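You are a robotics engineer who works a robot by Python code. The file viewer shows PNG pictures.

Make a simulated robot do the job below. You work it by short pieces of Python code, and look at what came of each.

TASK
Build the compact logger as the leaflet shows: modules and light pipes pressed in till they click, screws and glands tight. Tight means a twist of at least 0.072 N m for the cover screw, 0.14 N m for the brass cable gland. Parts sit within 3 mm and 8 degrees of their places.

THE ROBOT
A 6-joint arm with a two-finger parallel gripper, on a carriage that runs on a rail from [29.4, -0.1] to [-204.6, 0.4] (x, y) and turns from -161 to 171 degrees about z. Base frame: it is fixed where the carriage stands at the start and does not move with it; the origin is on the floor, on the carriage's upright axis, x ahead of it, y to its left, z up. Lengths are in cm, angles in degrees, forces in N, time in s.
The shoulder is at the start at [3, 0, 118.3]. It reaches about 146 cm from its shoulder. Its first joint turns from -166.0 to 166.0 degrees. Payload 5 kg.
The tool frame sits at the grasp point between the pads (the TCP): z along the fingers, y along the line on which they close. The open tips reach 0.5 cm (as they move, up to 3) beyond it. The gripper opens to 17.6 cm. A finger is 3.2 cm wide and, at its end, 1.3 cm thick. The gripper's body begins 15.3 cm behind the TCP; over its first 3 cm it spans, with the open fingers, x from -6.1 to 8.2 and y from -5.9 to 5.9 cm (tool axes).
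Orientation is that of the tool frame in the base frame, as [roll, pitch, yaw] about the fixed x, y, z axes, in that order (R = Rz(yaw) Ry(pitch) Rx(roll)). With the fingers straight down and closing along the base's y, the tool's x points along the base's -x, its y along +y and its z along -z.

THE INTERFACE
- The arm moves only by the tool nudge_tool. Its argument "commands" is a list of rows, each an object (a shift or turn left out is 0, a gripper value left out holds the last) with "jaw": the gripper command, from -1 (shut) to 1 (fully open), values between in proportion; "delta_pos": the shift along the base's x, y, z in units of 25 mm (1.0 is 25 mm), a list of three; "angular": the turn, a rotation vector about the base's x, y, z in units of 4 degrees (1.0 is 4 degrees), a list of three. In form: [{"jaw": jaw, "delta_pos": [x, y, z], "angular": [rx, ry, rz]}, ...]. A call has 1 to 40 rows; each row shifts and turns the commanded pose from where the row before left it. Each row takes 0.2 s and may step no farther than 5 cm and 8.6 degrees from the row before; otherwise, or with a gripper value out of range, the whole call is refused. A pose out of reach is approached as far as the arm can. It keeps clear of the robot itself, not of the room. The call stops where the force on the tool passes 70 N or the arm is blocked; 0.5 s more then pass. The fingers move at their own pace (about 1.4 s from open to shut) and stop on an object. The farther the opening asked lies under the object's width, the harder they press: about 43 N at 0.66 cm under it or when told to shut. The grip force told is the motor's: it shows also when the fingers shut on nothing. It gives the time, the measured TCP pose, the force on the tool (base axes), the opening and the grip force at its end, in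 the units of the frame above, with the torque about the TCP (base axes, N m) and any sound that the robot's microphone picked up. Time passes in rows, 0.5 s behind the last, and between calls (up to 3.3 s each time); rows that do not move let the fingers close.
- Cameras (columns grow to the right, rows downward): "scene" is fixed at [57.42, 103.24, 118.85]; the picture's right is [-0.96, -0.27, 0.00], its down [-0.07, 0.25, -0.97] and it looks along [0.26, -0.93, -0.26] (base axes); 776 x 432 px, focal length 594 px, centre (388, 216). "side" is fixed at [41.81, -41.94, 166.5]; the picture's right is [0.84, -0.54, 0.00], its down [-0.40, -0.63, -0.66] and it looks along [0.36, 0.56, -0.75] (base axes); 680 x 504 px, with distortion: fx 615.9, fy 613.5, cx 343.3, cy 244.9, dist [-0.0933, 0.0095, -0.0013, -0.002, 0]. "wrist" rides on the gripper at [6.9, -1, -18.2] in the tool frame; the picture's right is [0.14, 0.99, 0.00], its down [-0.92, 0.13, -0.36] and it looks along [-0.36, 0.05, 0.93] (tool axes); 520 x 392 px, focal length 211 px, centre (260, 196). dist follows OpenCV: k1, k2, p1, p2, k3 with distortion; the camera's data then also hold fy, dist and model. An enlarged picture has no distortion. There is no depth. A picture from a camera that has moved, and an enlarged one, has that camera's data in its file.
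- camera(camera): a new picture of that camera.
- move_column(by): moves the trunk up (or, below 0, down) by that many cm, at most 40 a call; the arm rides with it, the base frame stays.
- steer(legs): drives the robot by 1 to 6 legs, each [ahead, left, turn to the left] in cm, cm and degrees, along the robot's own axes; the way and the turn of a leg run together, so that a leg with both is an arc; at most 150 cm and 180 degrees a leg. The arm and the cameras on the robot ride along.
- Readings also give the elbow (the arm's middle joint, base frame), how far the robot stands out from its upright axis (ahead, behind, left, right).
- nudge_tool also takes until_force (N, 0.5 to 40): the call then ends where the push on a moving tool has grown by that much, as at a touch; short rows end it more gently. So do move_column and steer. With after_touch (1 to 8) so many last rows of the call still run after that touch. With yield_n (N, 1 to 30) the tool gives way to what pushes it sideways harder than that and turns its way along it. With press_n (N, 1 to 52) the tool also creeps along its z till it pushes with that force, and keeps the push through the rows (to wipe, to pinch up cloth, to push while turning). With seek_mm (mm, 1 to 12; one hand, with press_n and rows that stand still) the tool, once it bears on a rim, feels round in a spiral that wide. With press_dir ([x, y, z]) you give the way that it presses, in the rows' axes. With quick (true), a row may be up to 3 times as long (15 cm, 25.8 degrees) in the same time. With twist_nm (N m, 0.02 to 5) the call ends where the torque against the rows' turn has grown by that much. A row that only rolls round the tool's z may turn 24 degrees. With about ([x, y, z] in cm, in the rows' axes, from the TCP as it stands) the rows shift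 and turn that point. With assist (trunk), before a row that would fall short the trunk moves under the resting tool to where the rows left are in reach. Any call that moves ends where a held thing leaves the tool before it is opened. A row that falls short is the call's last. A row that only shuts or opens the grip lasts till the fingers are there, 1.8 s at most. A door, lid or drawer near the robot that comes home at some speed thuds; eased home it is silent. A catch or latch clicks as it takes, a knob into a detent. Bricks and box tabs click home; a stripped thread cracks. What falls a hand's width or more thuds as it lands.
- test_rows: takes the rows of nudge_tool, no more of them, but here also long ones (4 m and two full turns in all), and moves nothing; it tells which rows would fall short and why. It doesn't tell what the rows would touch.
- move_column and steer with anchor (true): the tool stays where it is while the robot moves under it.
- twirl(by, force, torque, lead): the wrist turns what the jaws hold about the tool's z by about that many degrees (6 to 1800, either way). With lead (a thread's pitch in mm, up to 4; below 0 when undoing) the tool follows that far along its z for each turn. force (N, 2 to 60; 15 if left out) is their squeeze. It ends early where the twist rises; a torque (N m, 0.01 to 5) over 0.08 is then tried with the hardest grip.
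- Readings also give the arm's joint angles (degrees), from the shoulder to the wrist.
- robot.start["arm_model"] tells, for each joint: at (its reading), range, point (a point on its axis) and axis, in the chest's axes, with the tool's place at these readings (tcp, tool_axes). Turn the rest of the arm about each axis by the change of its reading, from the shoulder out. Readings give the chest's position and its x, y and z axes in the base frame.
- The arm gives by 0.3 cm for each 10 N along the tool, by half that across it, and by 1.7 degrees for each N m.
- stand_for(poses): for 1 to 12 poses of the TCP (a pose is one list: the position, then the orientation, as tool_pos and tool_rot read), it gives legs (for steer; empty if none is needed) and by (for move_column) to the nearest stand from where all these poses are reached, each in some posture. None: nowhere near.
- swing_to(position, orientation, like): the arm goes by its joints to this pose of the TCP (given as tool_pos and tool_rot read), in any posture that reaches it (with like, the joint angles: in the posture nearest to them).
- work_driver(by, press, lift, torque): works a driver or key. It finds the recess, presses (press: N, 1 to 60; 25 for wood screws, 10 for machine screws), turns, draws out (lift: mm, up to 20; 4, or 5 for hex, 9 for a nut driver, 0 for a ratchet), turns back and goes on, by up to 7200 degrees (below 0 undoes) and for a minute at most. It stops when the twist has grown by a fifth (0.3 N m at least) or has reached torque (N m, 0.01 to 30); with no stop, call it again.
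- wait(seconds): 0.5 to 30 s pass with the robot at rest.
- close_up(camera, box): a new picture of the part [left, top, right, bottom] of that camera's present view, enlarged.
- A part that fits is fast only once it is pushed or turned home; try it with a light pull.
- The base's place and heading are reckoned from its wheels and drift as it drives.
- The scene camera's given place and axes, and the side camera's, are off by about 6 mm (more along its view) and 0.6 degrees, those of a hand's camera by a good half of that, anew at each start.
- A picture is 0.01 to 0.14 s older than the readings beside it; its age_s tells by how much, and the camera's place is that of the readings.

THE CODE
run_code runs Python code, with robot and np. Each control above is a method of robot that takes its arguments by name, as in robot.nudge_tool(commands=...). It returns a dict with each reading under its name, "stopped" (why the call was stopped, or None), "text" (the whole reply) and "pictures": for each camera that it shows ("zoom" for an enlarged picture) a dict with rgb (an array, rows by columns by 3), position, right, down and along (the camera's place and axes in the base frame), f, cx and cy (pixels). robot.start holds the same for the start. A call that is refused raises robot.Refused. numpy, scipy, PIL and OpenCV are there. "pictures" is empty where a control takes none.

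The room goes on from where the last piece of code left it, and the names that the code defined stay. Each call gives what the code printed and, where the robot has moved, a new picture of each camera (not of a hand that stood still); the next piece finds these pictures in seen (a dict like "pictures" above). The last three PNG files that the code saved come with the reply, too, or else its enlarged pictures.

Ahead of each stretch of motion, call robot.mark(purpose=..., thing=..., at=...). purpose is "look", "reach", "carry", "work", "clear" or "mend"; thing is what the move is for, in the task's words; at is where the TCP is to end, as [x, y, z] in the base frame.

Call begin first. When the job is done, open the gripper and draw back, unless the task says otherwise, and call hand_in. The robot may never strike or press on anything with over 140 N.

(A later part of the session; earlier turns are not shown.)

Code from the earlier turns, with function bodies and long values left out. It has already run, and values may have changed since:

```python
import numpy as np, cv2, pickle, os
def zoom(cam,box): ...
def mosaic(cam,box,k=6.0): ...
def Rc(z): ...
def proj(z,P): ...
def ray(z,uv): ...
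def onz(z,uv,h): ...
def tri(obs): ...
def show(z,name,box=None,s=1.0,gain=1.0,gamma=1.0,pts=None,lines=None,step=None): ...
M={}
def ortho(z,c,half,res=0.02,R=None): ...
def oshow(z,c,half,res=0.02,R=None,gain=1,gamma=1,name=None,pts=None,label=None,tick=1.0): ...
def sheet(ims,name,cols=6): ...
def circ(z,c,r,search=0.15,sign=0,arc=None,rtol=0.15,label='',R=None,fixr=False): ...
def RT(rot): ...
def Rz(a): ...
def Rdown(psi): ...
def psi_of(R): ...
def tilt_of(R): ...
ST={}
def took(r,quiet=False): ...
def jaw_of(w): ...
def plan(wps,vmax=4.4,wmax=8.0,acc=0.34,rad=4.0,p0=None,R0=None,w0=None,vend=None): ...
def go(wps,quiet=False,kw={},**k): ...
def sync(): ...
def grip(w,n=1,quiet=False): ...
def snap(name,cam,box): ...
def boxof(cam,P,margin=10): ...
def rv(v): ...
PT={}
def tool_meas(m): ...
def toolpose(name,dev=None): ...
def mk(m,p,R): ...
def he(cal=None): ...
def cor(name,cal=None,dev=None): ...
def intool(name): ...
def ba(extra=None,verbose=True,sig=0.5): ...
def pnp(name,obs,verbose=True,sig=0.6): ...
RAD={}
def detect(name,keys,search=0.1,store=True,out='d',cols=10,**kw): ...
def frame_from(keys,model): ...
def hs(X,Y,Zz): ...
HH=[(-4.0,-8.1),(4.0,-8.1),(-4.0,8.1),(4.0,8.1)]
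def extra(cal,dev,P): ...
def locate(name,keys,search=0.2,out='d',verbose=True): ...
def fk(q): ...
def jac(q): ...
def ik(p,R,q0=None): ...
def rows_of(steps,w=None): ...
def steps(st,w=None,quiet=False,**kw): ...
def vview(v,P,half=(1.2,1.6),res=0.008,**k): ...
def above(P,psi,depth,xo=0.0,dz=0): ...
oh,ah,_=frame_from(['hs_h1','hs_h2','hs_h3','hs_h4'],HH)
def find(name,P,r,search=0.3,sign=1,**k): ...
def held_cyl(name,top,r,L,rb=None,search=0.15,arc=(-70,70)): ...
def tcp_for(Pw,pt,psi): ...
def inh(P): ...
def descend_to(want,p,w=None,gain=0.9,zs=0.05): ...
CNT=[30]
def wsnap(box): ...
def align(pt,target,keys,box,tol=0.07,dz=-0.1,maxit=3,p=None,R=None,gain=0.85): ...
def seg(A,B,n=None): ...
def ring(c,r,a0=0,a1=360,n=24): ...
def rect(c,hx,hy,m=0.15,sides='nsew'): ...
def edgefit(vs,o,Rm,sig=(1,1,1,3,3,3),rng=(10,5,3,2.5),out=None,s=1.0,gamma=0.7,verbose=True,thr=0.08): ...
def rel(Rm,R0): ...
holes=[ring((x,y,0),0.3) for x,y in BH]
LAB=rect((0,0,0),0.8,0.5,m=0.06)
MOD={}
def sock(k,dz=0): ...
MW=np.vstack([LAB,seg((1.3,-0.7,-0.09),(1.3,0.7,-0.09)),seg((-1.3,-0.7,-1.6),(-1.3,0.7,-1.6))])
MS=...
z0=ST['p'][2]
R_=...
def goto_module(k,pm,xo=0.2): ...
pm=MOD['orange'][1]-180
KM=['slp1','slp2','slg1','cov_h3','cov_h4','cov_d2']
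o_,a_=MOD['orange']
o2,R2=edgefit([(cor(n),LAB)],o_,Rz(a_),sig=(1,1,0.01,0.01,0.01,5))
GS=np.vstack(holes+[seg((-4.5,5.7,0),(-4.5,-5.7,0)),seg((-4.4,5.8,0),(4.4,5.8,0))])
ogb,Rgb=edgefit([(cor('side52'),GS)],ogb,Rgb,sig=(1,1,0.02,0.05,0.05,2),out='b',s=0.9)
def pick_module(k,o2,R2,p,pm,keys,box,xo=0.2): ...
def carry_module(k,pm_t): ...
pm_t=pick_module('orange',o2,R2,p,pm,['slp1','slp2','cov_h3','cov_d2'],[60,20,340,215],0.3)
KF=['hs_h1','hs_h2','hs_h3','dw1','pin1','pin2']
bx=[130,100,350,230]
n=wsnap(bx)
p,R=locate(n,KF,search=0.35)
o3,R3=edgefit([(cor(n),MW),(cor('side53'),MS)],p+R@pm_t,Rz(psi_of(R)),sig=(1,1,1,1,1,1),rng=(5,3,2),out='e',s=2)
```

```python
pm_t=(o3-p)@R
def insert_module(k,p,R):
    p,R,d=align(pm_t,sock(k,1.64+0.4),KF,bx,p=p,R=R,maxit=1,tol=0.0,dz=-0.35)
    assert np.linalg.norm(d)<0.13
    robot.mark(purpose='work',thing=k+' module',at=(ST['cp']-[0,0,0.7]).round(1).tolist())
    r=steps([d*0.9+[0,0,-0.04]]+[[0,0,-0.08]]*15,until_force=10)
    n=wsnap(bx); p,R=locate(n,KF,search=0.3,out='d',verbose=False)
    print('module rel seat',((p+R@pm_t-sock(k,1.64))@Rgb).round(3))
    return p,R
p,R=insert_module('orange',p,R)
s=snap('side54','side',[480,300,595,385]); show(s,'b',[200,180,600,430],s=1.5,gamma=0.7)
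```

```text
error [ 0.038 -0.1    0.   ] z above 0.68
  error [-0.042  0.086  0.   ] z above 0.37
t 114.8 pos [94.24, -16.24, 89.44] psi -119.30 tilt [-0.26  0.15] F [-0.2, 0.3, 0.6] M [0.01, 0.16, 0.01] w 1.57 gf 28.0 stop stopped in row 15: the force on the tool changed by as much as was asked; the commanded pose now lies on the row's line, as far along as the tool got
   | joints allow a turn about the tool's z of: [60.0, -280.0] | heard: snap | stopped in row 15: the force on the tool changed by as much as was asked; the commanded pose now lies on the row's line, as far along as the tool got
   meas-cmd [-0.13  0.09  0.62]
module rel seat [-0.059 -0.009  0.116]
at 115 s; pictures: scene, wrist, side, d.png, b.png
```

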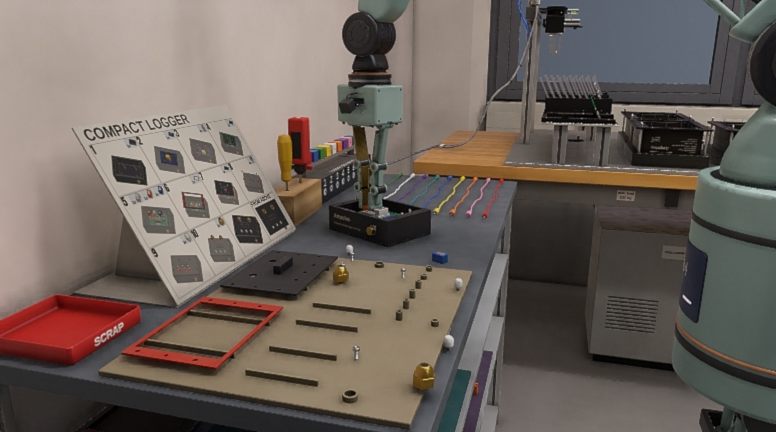

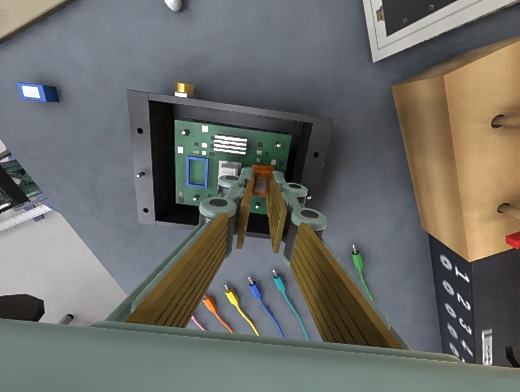

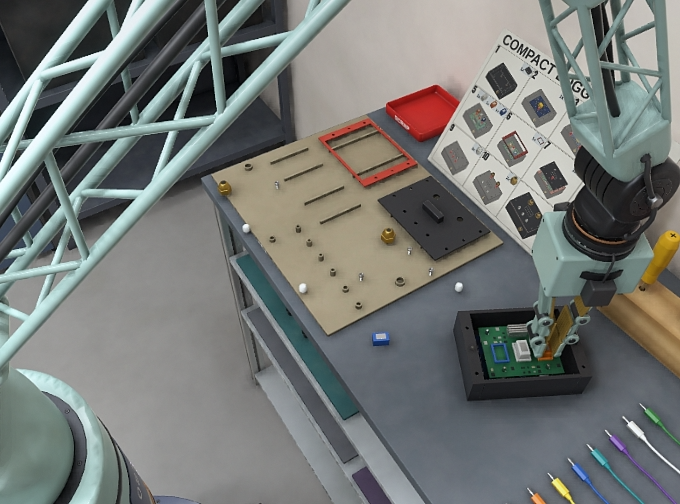

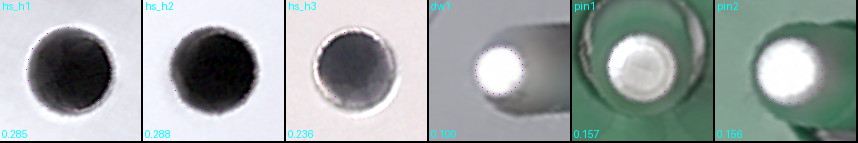

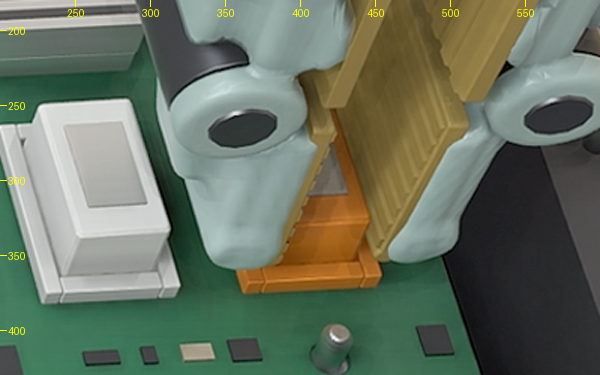

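```python
s=snap('side55','side',[450,290,600,405])
GV=np.vstack([holes[1],holes[2],holes[3],seg((-4.5,-5.7,0),(-4.5,-2,0)),seg((2.5,5.8,0),(4.4,5.8,0)),rect((0.5,-3.4,0.4),1.63,1.13,sides='w'),rect((0.5,-3.4,0.4),1.33,0.83,sides='se'),rect((0.5,0,1.64),0.8,0.5,m=0.06)])
o_,R_=edgefit([(cor('side55'),GV),(cor('w%d'%CNT[0]),np.vstack([seg((-4.5,5.6,0),(-4.5,-5.6,0)),seg((-4.4,5.8,0),(-1,5.8,0)),seg((-4.4,-5.8,0),(4.4,-5.8,0)),holes[0],holes[1]]))],ogb+[0,0,0.05],Rgb,sig=(0.1,0.1,1,1,1,0.3),out='b',s=0.9)
print('board lift',((o_-ogb)@Rgb).round(3),rel(R_,Rgb).round(2),'at orange',((o_+R_@[0.5,3.4,0]-sock('orange'))@Rgb).round(3))
```

```text
edgefit dx [ 0.008  0.023 -0.028  0.421  0.42   0.114] [(193, 0.57), (236, 0.26)]
board lift [0.008 0.023 0.022] [0.42 0.42 0.11] at orange [0.001 0.024 0.043]
at 115 s; pictures: b.png
```

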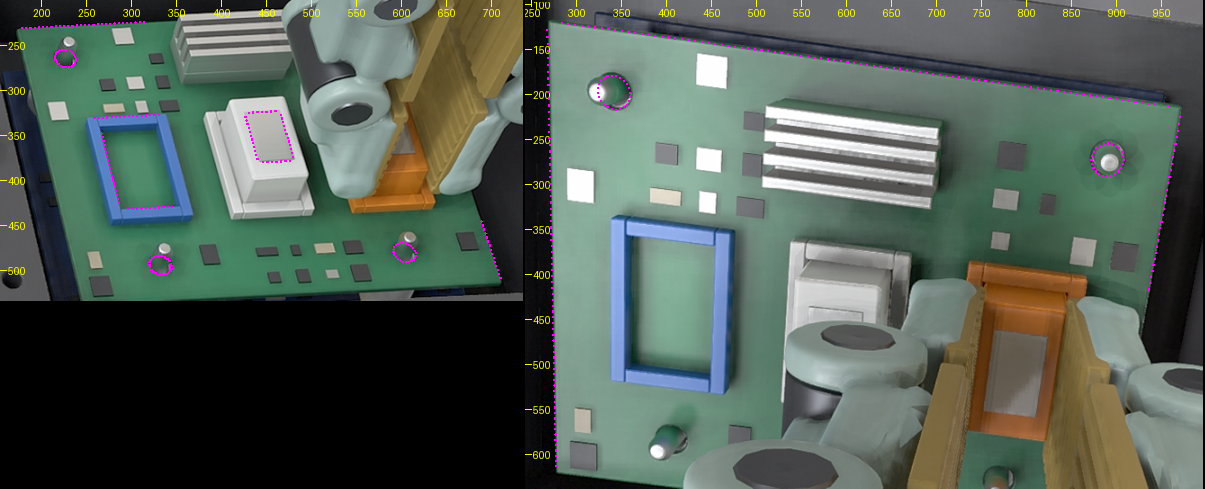

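```python
z0=ST['p'][2]
r=steps([[0,0,0.1]]*3,until_force=4)
s=snap('side56','side',[450,290,600,405])
o_,R_=edgefit([(cor('side56'),GV)],ogb+[0,0,0.1],Rgb,sig=(0.02,0.02,1,1,1,0.2))
lift=((o_+R_@[0.5,3.4,0]-sock('orange'))@Rgb)[2]; print('board lift at orange',lift,'tool lift',ST['p'][2]-z0)
assert lift>0.04+0.5*(ST['p'][2]-z0)-0.03
robot.mark(purpose='clear',thing='orange module',at=(ST['cp']+[0,0,4]).round(1).tolist())
grip(2.05,quiet=True)
pm=MOD['blue'][1]
goto_module('blue',pm,0.15)
n=wsnap([160,100,480,280])
KM=['slp1','slp2','sls1','sls2','slg1']
p,R=locate(n,KM,search=0.35)
o_,a_=MOD['blue']
o2,R2=edgefit([(cor(n),LAB)],o_,Rz(a_),sig=(1,1,0.01,0.01,0.01,5)); print(((o2-p)@R).round(3),rel(R2,np.eye(3))[2]-psi_of(R))
show(M[n],'a',s=0.4,gamma=0.8)
s=snap('side57','side',[450,290,600,405])
ogb,Rgb=edgefit([(cor('side57'),GS)],ogb,Rgb,sig=(1,1,0.05,0.1,0.1,2),out='b',s=0.9); print('green board',inh(ogb).round(3),rel(Rgb,Rz(ah)))
```

```text
t 115.7 pos [94.25, -16.29, 89.7] psi -119.30 tilt [-0.04  0.14] F [0.7, -0.5, -0.3] M [-0.04, -0.04, 0.03] w 1.57 gf 28.3 stop None
   | joints allow a turn about the tool's z of: [60.0, -280.0]
   meas-cmd [-0.12  0.04 -0.04]
edgefit dx [ 0.001 -0.008  0.108  1.142  0.203 -0.009] [(198, 0.31)]
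board lift at orange 0.2741970565151508 tool lift 0.2600000000000051
t 120.3 pos [75.71, 0.74, 87.12] psi -27.90 tilt [ 0.18 -0.09] F [-0.4, 0.4, -0.2] M [-0.03, -0.03, -0.03] w 2.61 gf 0.0 stop None
   | joints allow a turn about the tool's z of: [150.0, -200.0]
   rows 17 meas-cmd [-0.21  0.14 -0.21]
pnp w62 [ 0.035 -0.073  0.014  0.085 -0.004 -0.046] {'slp1': np.float64(0.9), 'slp2': np.float64(0.8), 'sls1': np.float64(0.5), 'sls2': np.float64(0.3), 'slg1': np.float64(0.6)}
  tool [75.757  0.653 87.101] psi -27.99 tilt [ 0.28 -0.08] est-cmd [-0.167  0.049 -0.227]
edgefit dx [-0.004 -0.004 -0.    -0.     0.    -0.183] [(38, 0.04)]
[ 0.088 -0.02   3.283] 0.03288879271110545
edgefit dx [-0.002 -0.066  0.012  0.006  0.035  0.052] [(260, 0.23)]
green board [-0.732 -0.047 -2.001] [0.03705406 0.04661216 0.03115306]
at 120 s; pictures: scene, wrist, side, d.png, a.png, b.png
```

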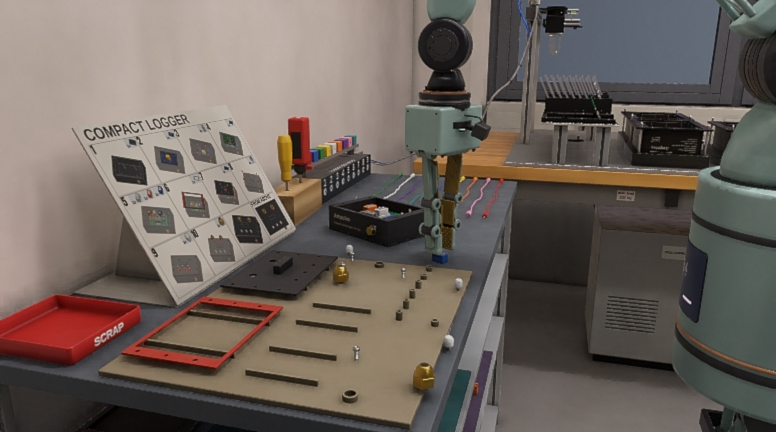

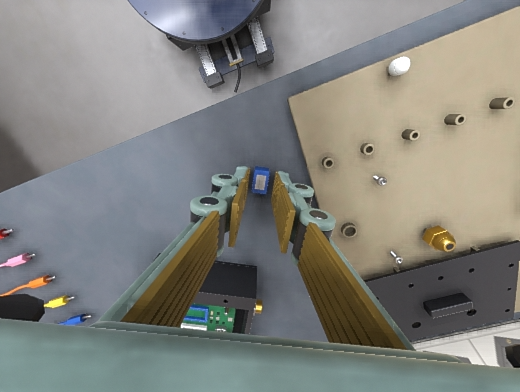

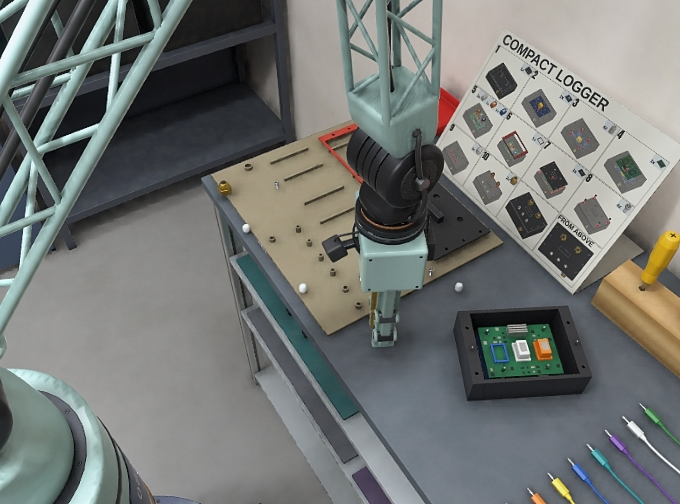

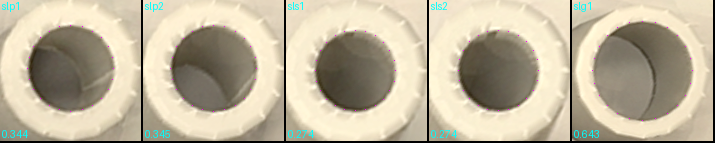

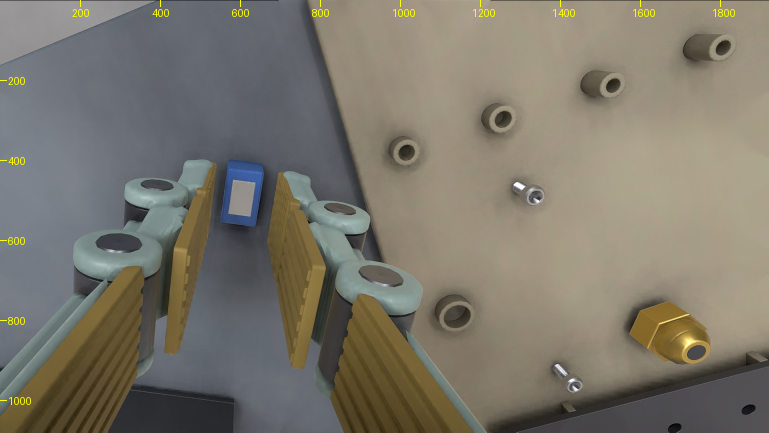

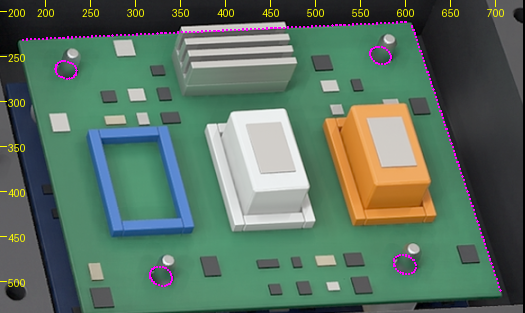

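```python
pm_t=pick_module('blue',o2,R2,p,pm,['slp1','slp2','sls1','slg1'],[220,120,440,260],0.15)
carry_module('blue',pm_t)
KF=['hs_h1','hs_h3','dw2','pin1','pin2']; bx=[190,100,410,230]
n=wsnap(bx); p,R=locate(n,KF,search=0.35)
s=snap('side58','side',[450,300,565,385])
o3,R3=edgefit([(cor(n),MW),(cor('side58'),MS)],p+R@pm_t,Rz(psi_of(R)),sig=(1,1,1,1,1,1),rng=(5,3,2),out='e',s=2)
print('module rel socket',((o3-sock('blue'))@Rgb).round(3),rel(R3,Rgb).round(2),'in tool',((o3-p)@R).round(3))
```

```text
t 121.7 pos [75.88, 0.54, 85.85] psi -28.10 tilt [ 0.13 -0.18] F [0.7, 0.2, -0.6] M [0.0, 0.03, -0.01] w 2.43 gf 0.1 stop None
   | joints allow a turn about the tool's z of: [150.0, -200.0]
   rows 5 meas-cmd [-0.09 -0.02 -0.03]
edgefit dx [ 0.009 -0.016 -0.    -0.     0.     0.062] [(38, 0.03)]
[ 0.28764217 -0.03599203  2.07210913]
t 122.6 pos [75.9, 0.55, 85.84] psi -28.10 tilt [ 0.13 -0.18] F [0.1, 0.5, 0.7] M [0.01, 0.03, 0.0] w 1.59 gf 30.3 stop None
   | mean force: [-0.04, 0.05, 0.18] | joints allow a turn about the tool's z of: [150.0, -200.0]
edgefit dx [-0.008  0.059  0.     0.    -0.     0.079] [(38, 0.03)]
[0.29623949 0.02342321 2.07186084] [0.00000125 0.00000084 0.2138924 ]
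t 126.7 pos [88.51, -12.87, 90.57] psi -119.30 tilt [ 0. -0.] F [-0.1, 0.5, -0.3] M [0.0, -0.01, 0.02] w 1.59 gf 30.5 stop None
   | joints allow a turn about the tool's z of: [60.0, -280.0]
   rows 18 meas-cmd [0.18 0.14 0.04]
pnp w65 [ 0.016 -0.038 -0.02   0.008  0.019  0.022] {'hs_h1': np.float64(0.1), 'hs_h3': np.float64(0.1), 'dw2': np.float64(0.7), 'pin1': np.float64(0.9), 'pin2': np.float64(0.4)}
  tool [ 88.416 -12.931  90.48 ] psi -119.31 tilt [-0.02 -0.05] est-cmd [ 0.087  0.077 -0.053]
edgefit dx [-0.021 -0.003  0.033  0.052 -0.24   0.021] [(60, 0.24), (49, 0.27)]
module rel socket [-0.177  0.125  2.67 ] [ 0.01 -0.29 -0.24] in tool [0.317 0.021 2.038]
at 127 s; pictures: scene, wrist, side, d.png, e.png
```

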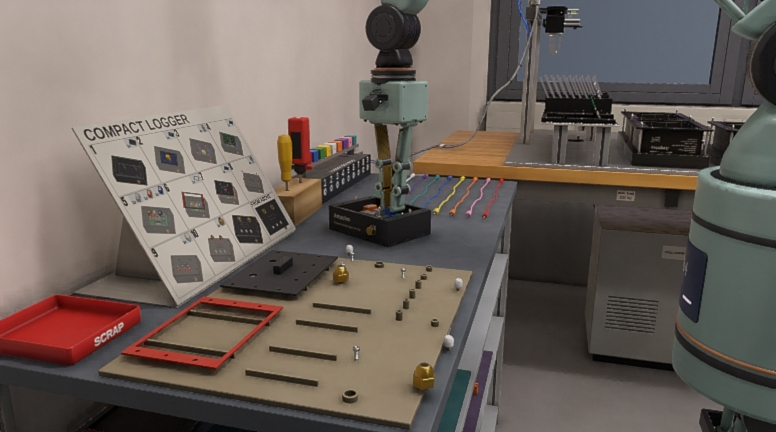

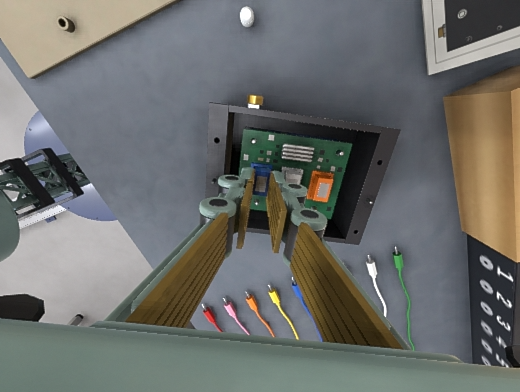

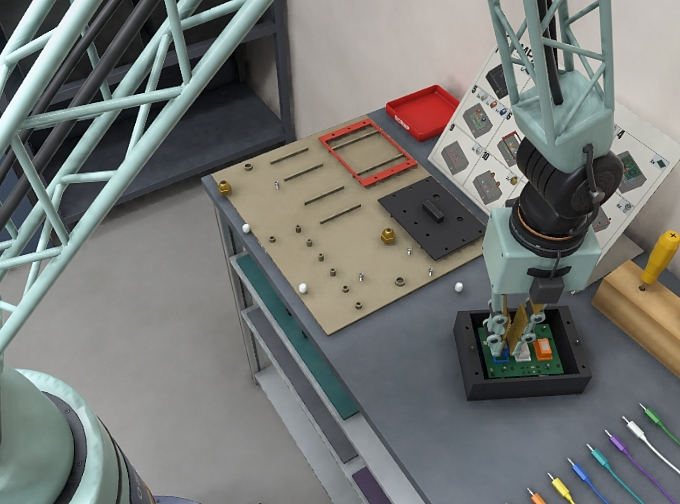

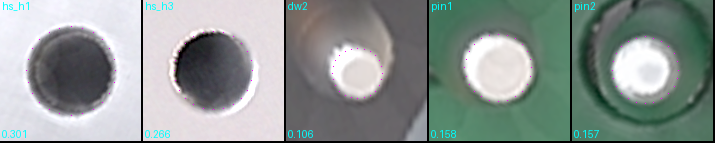

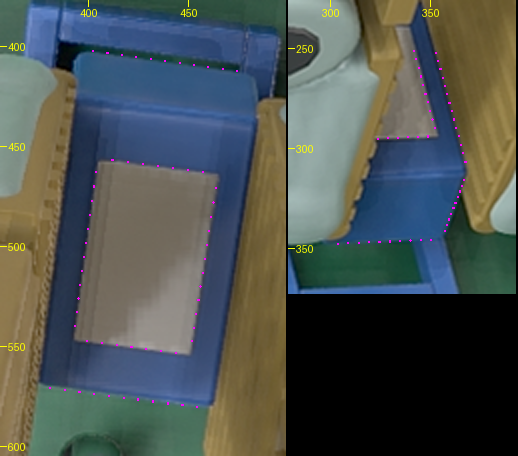

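```python
pm_t=(o3-p)@R
def insert_module(k,p,R):
    p,R,d=align(pm_t,sock(k,1.64+0.4),KF,bx,p=p,R=R,maxit=1,tol=0.0,dz=-0.3,gain=0.62)
    assert np.linalg.norm(d)<0.13
    robot.mark(purpose='work',thing=k+' module',at=(ST['cp']-[0,0,0.7]).round(1).tolist())
    r=steps([d*0.8+[0,0,-0.04]]+[[0,0,-0.08]]*16,until_force=10)
    n=wsnap(bx); p,R=locate(n,KF,search=0.3,out='d',verbose=False)
    print('module rel seat',((p+R@pm_t-sock(k,1.64))@Rgb).round(3))
    return p,R,r
p,R,r=insert_module('blue',p,R)
assert 'snap' in r['text']
z0=ST['p'][2]
r=steps([[0,0,0.1]]*3,until_force=4)
s=snap('side59','side',[450,290,600,405])
GV2=np.vstack([holes[0],holes[2],holes[3],seg((-4.5,5.7,0),(-4.5,2.5,0)),seg((-4.4,5.8,0),(4.4,5.8,0)),seg((4.5,-5.7,-0.18),(4.5,5.7,-0.18)),rect((0.5,3.4,1.64),0.8,0.5,m=0.06)])
o_,R_=edgefit([(cor('side59'),GV2)],ogb+[0,0,0.1],Rgb,sig=(0.02,0.02,1,1,1,0.2),out='b')
print('board lift at blue',((o_+R_@[0.5,-3.4,0]-sock('blue'))@Rgb)[2],'tool lift',ST['p'][2]-z0)
```

```text
error [-0.177  0.124  0.   ] z above 0.63
  error [ 0.059 -0.111  0.   ] z above 0.37
t 131.4 pos [88.45, -13.06, 89.32] psi -119.20 tilt [-0.09  0.05] F [-0.3, 1.1, 0.0] M [0.04, 0.1, 0.01] w 1.59 gf 30.5 stop stopped in row 17: the force on the tool changed by as much as was asked; the commanded pose now lies on the row's line, as far along as the tool got
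   | joints allow a turn about the tool's z of: [60.0, -280.0] | heard: snap | stopped in row 17: the force on the tool changed by as much as was asked; the commanded pose now lies on the row's line, as far along as the tool got
   meas-cmd [0.14 0.01 0.41]
module rel seat [-0.05   0.085 -0.02 ]
t 132.2 pos [88.44, -13.02, 89.7] psi -119.20 tilt [0.05 0.09] F [-0.2, 0.1, -1.5] M [0.01, 0.0, 0.02] w 1.59 gf 30.5 stop None
   | joints allow a turn about the tool's z of: [60.0, -280.0]
   meas-cmd [0.13 0.05 0.08]
edgefit dx [-0.006 -0.008  0.201 -0.502 -0.162 -0.238] [(270, 0.27)]
board lift at blue 0.3317785324585184 tool lift 0.38000000000000966
at 132 s; pictures: scene, wrist, side, d.png, b.png
```

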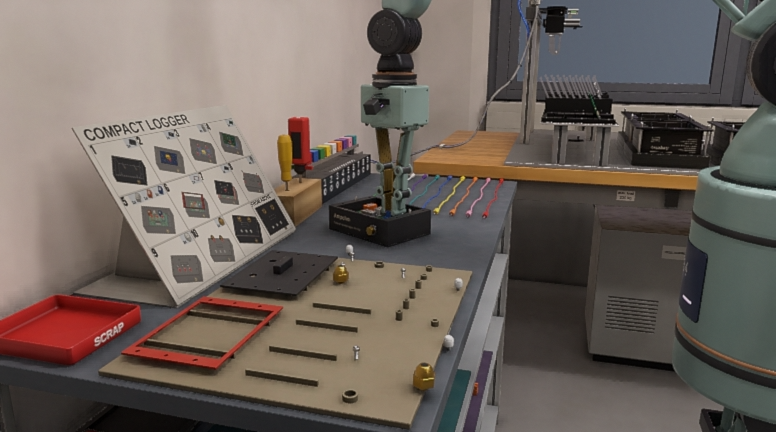

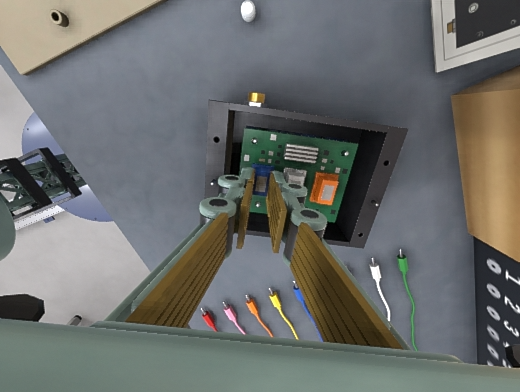

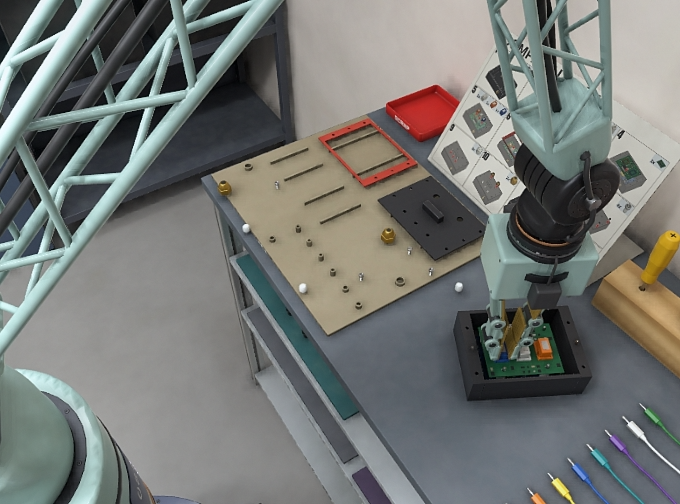

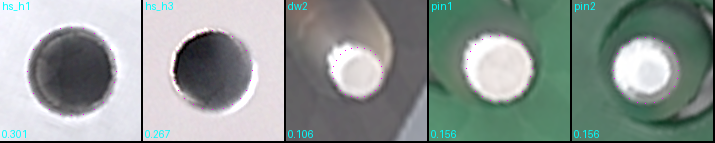

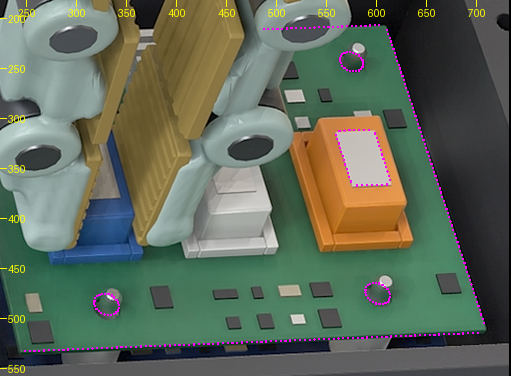

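```python
r=steps([[0,0,-0.17]]*2,quiet=True)
robot.mark(purpose='clear',thing='blue module',at=(ST['cp']+[0,0,4]).round(1).tolist())
grip(2.05)
snap('side60','side',[310,80,470,200]); snap('scene60','scene',[0,280,300,380])
zs,zc=cor('side60'),cor('scene60')
ok_=np.array([PT['gk_d1'][0],PT['gk_d1'][1]+8.1,PT['gk_d1'][2]]); print(ok_)
GKH=[ring((x,y,0),0.3) for x,y in HH]+[ring((0,y,0),0.25) for y in (-8.1,8.1)]
ok_,Rk_=edgefit([(zs,np.vstack(GKH)),(zc,np.vstack(GKH))],ok_,np.eye(3),sig=(1,1,1,0.05,0.05,2)); print(ok_,rel(Rk_,np.eye(3)))
ims=[oshow(zs,ok_,(9,10),0.025,R=Rk_,gamma=0.8),oshow(zs,[112,42,84.7],(9,10),0.025,gamma=0.8)]
sheet(ims,'a',2)
Rv=np.stack([[-1,0,0],[0,0,1],[0,1,0]],1).astype(float)
oshow(zc,ok_+[-3,9,0],(4,1.2),0.008,R=Rv,tick=0.5,name='b',gamma=0.8)
```

```text
t 133.8 pos [88.33, -12.9, 89.36] psi -119.30 tilt [-0.09  0.05] F [-0.8, 0.0, 0.4] M [-0.02, -0.04, 0.0] w 2.02 gf 0.0 stop None
   | mean force: [-0.33, -0.31, 0.95] | joints allow a turn about the tool's z of: [60.0, -280.0]
[99.97437295 40.14831728 84.09098215]
edgefit dx [-0.006 -0.008  0.005  0.024 -0.006 -0.027] [(144, 0.01), (144, 0.25)]
[99.96799225 40.14069834 84.09636925] [ 0.02416699 -0.00641637 -0.02654358]
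at 134 s; pictures: scene, wrist, side, a.png, b.png
```

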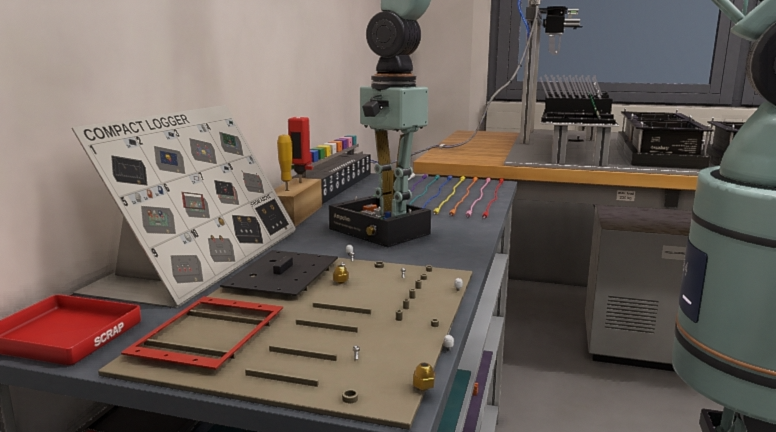

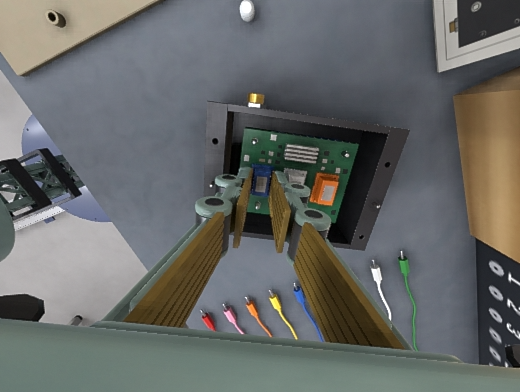

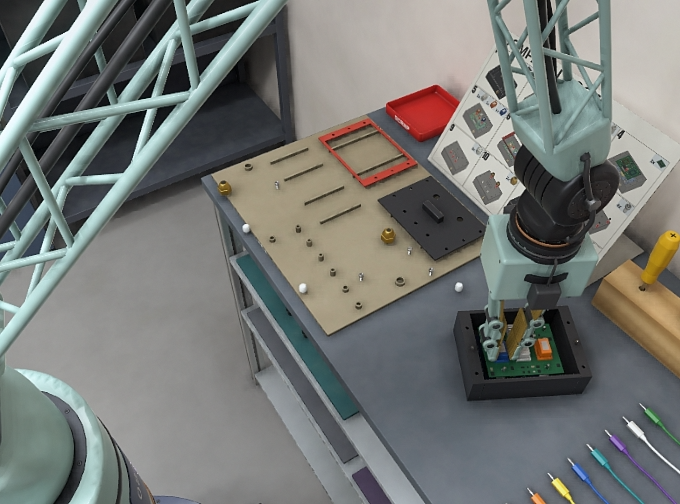

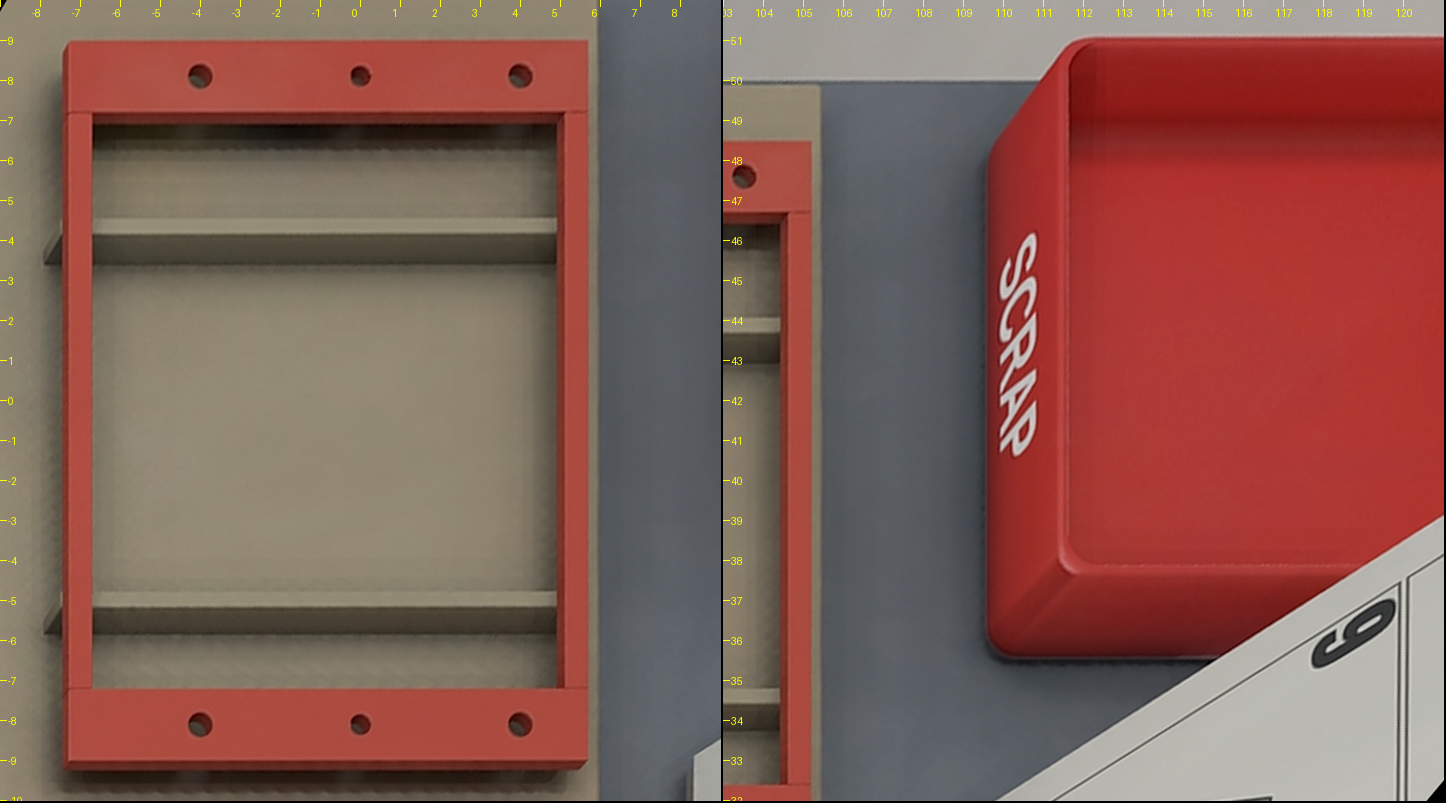

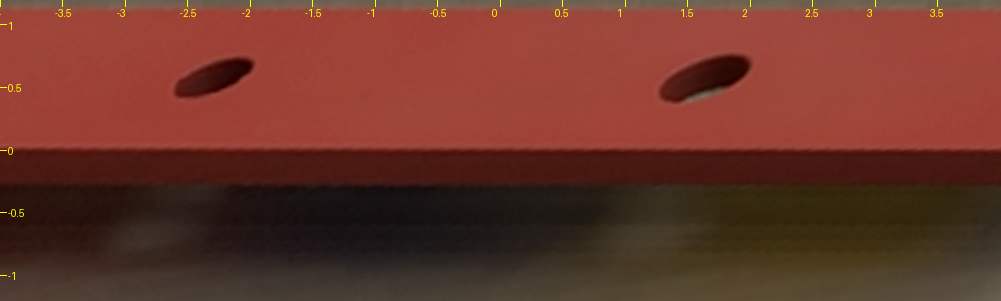

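```python
def ext(w): return 2.78-(10.1-np.sqrt(10.1**2-(w/2-2.4)**2))
gc=ok_+Rk_@[-0.8,0,0]
g=np.r_[gc[:2],gc[2]-0.6+ext(13.0)]-np.array([-0.1,0,-0.1])
robot.mark(purpose='reach',thing='gasket',at=g.round(1).tolist())
c=ST['cp']
wp=[(np.r_[c[:2],94.5],None,2.05),(np.r_[g[:2]+[-1.5,-6],95.0],75,14.4),(np.r_[g[:2],91.0],90,14.4),(g+[0,0,1.6],None,14.4)]
rows=plan(wp,rad=[2,4,2],vend=0.5)[0]; print(len(rows),robot.test_rows(commands=rows)['text'])
go(wp,rad=[2,4,2],vend=0.5)
n=wsnap([100,40,420,300])
KG=['gk_h1','gk_d1','gk_h2','cov_h1','cov_h2','cov_d1']
p,R=locate(n,KG,search=0.35)
print('gasket centre in tool',((gc-p)@R).round(3))
s=snap('scene61','scene',[110,250,300,370])
Rk=np.stack([R[:,1],-R[:,2],-R[:,0]],1)
oshow(cor('scene61'),p+R@[-1.45,0,1],(10,2.5),0.0125,R=Rk,gamma=0.7,tick=0.5,name='b')
show(M[n],'a',s=0.45,gamma=0.8)
```

```text
32 every row is in reach
t 140.8 pos [99.42, 40.2, 87.2] psi 89.90 tilt [-0.  -0.1] F [1.0, 0.5, -0.6] M [0.01, -0.01, 0.01] w 14.36 gf 0.1 stop None
   | joints allow a turn about the tool's z of: [230.0, -110.0]
   rows 32 meas-cmd [0.15 0.06 0.09]
pnp w68 [-0.136  0.054  0.033 -0.007  0.03  -0.077] {'gk_h1': np.float64(0.4), 'gk_d1': np.float64(0.5), 'gk_h2': np.float64(0.3)}
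  tool [99.23  40.254 87.232] psi 89.85 tilt [-0.02 -0.1 ] est-cmd [-0.038  0.113  0.126]
gasket centre in tool [0.108 0.06  3.136]
at 141 s; pictures: scene, wrist, side, d.png, b.png, a.png
```

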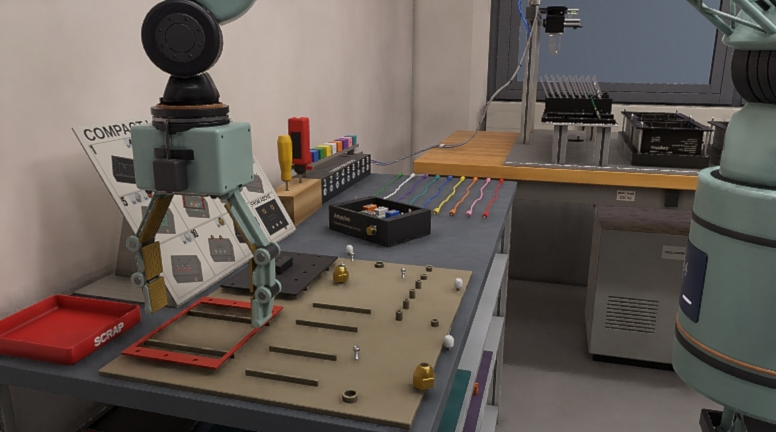

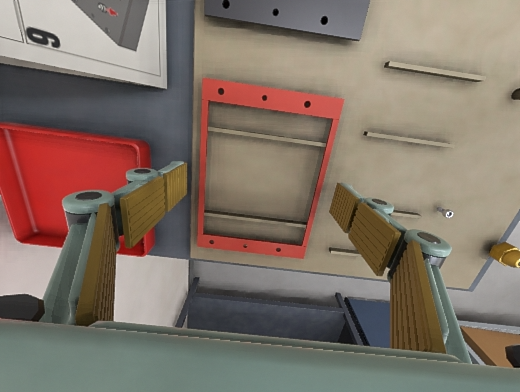

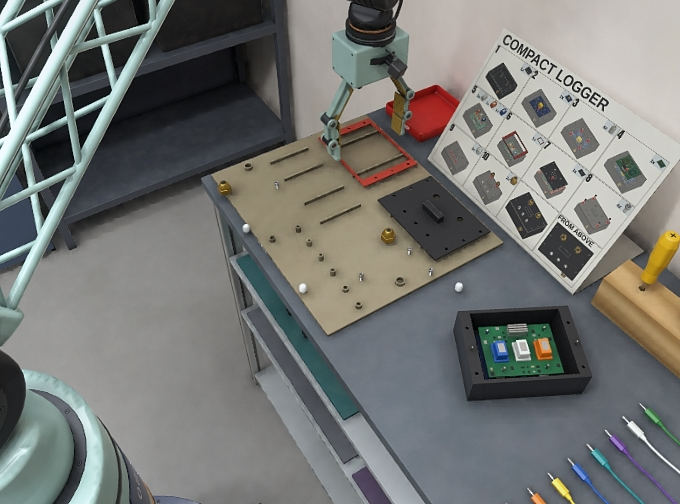

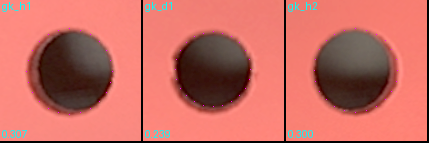

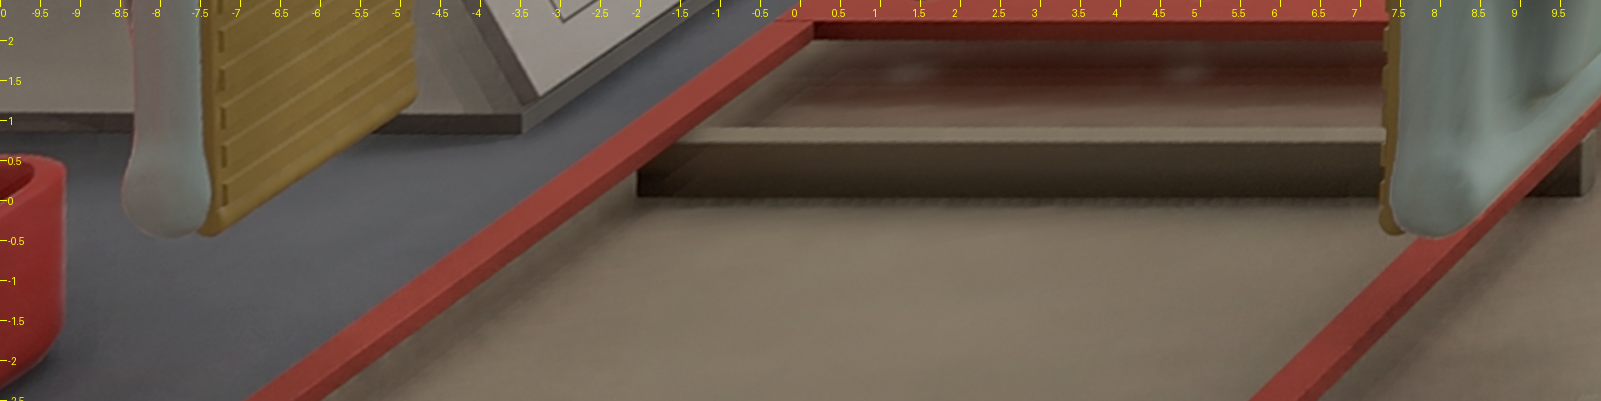

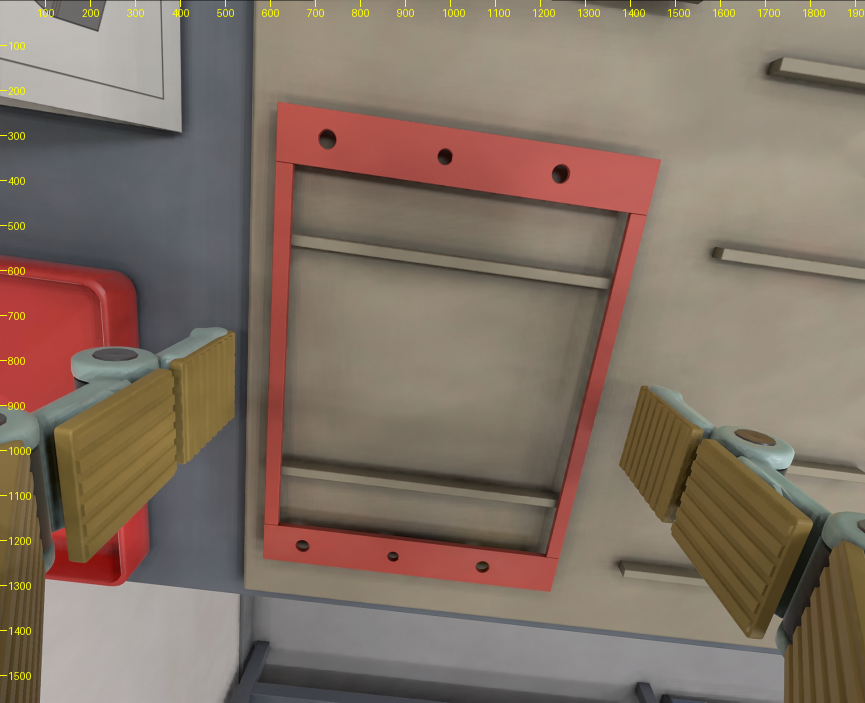

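```python
want=np.r_[gc[0],gc[1]+0.13,gc[2]-0.62+1.8]
descend_to(want,p,w=13.9,gain=0.6,zs=0)
n=wsnap([150,40,380,290]); 
PT['gk_h4']=ok_+Rk_@[-4,8.1,0]; RAD['gk_h4']=0.29; PT['gk_d2']=ok_+Rk_@[0,8.1,0]; RAD['gk_d2']=0.24
KG=['gk_h1','gk_d1','gk_h2','gk_h3','gk_h4','gk_d2']
p,R=locate(n,KG,search=0.3,out=None); t=(gc-p)@R; print(t); assert abs(t[1])<0.25 and 1.0<t[2]<1.4
grip(12.4)
n=wsnap([150,40,380,290])
GKE=np.vstack(GKH+[rect((-0.8,0,0),6.5,9.0,sides='ns'),seg((-7.3,-8.8,0),(-7.3,-3,0)),seg((5.7,-8.8,0),(5.7,-3,0))])
pk_t,Rk_t=edgefit([(intool(n),GKE)],(ok_-p)@R,R.T@Rk_,sig=(1,1,0.3,1,1,2),out='e',s=0.6)
print(pk_t,rel(R@Rk_t,Rk_),(ok_-p)@R)
s=snap('scene62','scene',[110,250,300,370]); show(s,'b',s=0.8,gamma=0.8)
```

```text
t 142.4 pos [99.17, 40.13, 85.18] psi 89.90 tilt [-0.1 -0.2] F [0.1, -0.6, -0.4] M [-0.01, 0.02, 0.01] w 13.92 gf 0.0 stop None
   | joints allow a turn about the tool's z of: [230.0, -110.0]
   rows 6 meas-cmd [-0.06 -0.02  0.03]
pnp w69 [ 0.053  0.084  0.016  0.045  0.001 -0.009] {'gk_h1': np.float64(0.5), 'gk_d1': np.float64(0.8), 'gk_h2': np.float64(0.2), 'gk_h3': np.float64(0.1), 'gk_h4': np.float64(0.2), 'gk_d2': np.float64(0.1)}
  tool [99.238 40.358 85.165] psi 89.87 tilt [-0.05 -0.08] est-cmd [0.007 0.207 0.014]
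[0.21562367 0.06826895 1.06886995]
t 143.4 pos [99.16, 40.13, 85.22] psi 89.90 tilt [-0.1 -0.2] F [0.2, 0.0, 0.0] M [0.03, -0.06, 0.01] w 12.95 gf 24.7 stop None
   | mean force: [-0.02, -0.05, 0.53] | joints allow a turn about the tool's z of: [230.0, -110.0]
edgefit dx [ 0.036  0.013 -0.071  0.159 -0.074  0.013] [(449, 0.21)]
[ 0.20050253 -0.76734724  1.13907462] [ 0.15886746 -0.0741375   0.01305687] [ 0.21414312 -0.73172923  1.06802078]
at 143 s; pictures: scene, wrist, side, e.png, b.png
```

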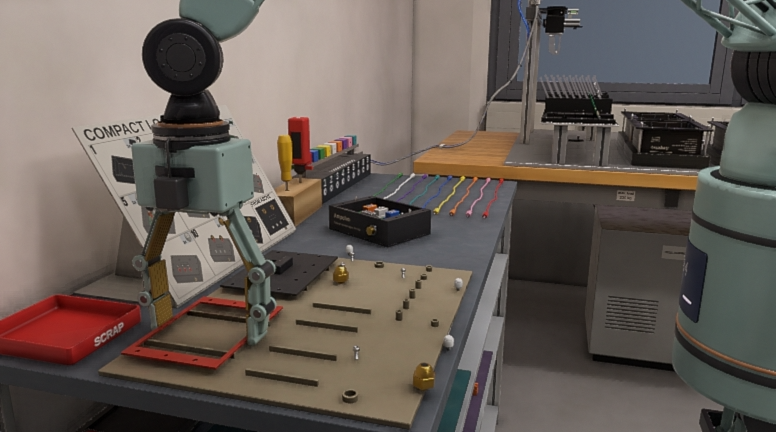

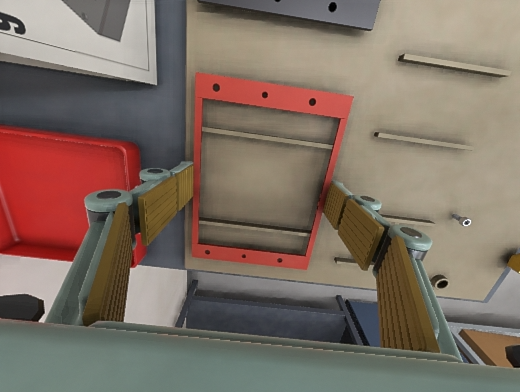

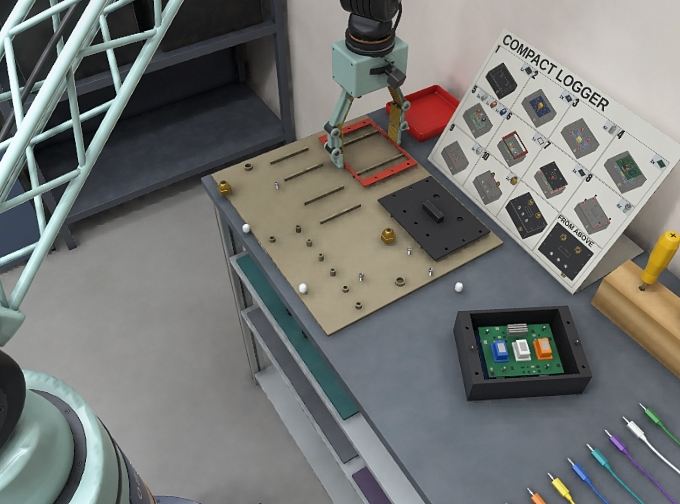

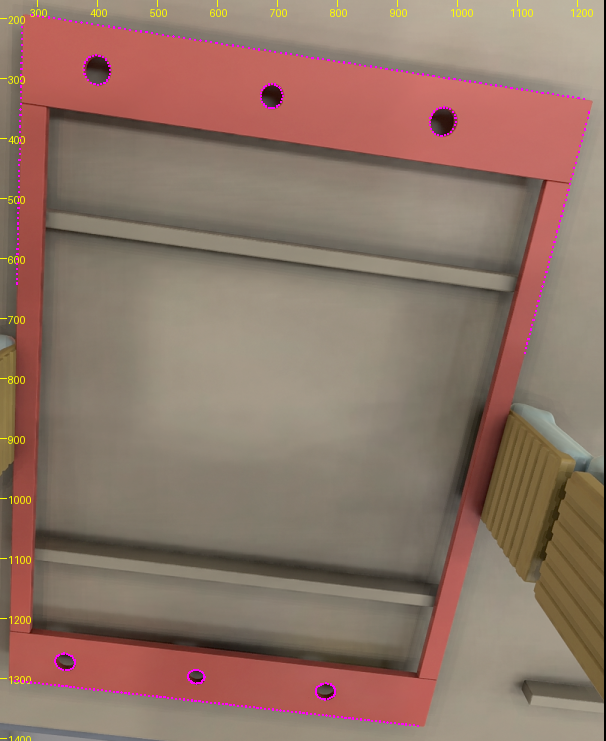

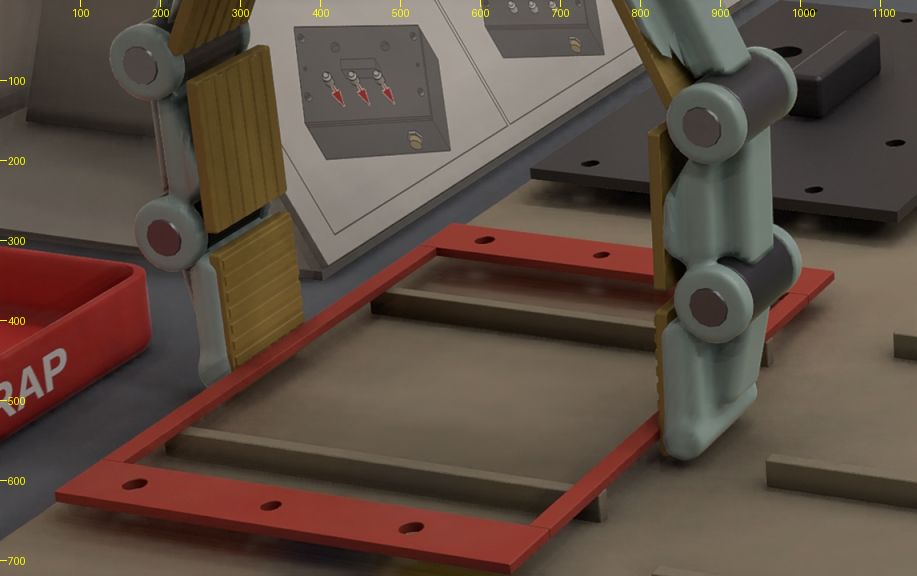

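```python
P1,e1=tri([(cor('side0'),(1413,358)),(cor('scene0'),(527,1207))]); print('leaflet foot',P1,e1)
psi=ah+90+0.0
tgt=tcp_for(hs(0,0,0.89+0.3+0.6),pk_t,psi)-np.array([-0.03,0.05,0])
robot.mark(purpose='carry',thing='gasket',at=(tgt-[0,0,1.1]).round(1).tolist())
c=ST['cp']
go([(np.r_[c[:2],92.5],None,None),([94,27,94.5],60,None),(np.r_[tgt[:2],94.5],psi,None),(tgt,None,None)],rad=[3,6,2],vend=0.4)
n=wsnap([150,40,390,290])
pk2,Rk2=edgefit([(intool(n),GKE)],pk_t,Rk_t,sig=(1,1,0.3,1,1,2),out='e',s=0.6); print(pk2-pk_t,rel(Rk2,Rk_t))
KH=['pin1','pin2','pin3','pin4']
p,R=locate(n,KH,search=0.35)
s=snap('side63','side',[440,280,610,405]); s2=snap('scene63','scene',[320,175,440,250])
o_,R_=edgefit([(cor(n),GKE),(cor('side63'),np.vstack(GKH)),(cor('scene63'),np.vstack([seg((-7.3,-8.8,0),(-7.3,-3,0)),seg((-7.2,-9,0),(5.6,-9,0)),seg((-7.3,-8.8,-0.29),(-7.3,-3,-0.29)),seg((-7.2,-9,-0.29),(5.6,-9,-0.29))]))],p+R@pk2,R@Rk2,sig=(0.3,0.3,0.3,1,1,1),rng=(5,3,2),out='b',s=0.6)
print('gasket in housing',inh(p+R@pk2).round(3),rel(R@Rk2,Rz(ah)).round(2),inh(o_).round(3),rel(R_,Rz(ah)).round(2))
```

```text
leaflet foot [109.45071861  32.48845172  82.65573915] [0.023103728479553536, 0.023103728479525458]
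t 148.3 pos [92.13, -14.12, 90.53] psi -29.30 tilt [0.14 0.04] F [0.2, 0.5, -0.3] M [0.02, 0.07, -0.01] w 12.95 gf 25.5 stop None
   | joints allow a turn about the tool's z of: [150.0, -190.0]
   rows 22 meas-cmd [ 0.26 -0.01 -0.17]
edgefit dx [ 0.007 -0.005  0.008 -0.018  0.03  -0.004] [(449, 0.01)]
[ 0.00543162 -0.00658833 -0.00818904] [-0.01808666  0.03046303 -0.00432445]
pnp w71 [-0.01  -0.012  0.017 -0.004  0.027  0.016] {'pin1': np.float64(0.2), 'pin2': np.float64(0.3), 'pin3': np.float64(0.1), 'pin4': np.float64(0.3)}
  tool [ 92.039 -14.111  90.574] psi -29.32 tilt [0.13 0.01] est-cmd [ 0.165  0.002 -0.13 ]
edgefit dx [ 0.003 -0.001 -0.003  0.013  0.038 -0.003] [(448, 0.01), (137, 0.25), (307, 0.26)]
gasket in housing [-0.048  0.187  1.667] [ 0.35 -0.03 -0.12] [-0.046  0.186  1.664] [ 0.37  0.01 -0.13]
at 148 s; pictures: scene, wrist, side, e.png, d.png, b.png
```

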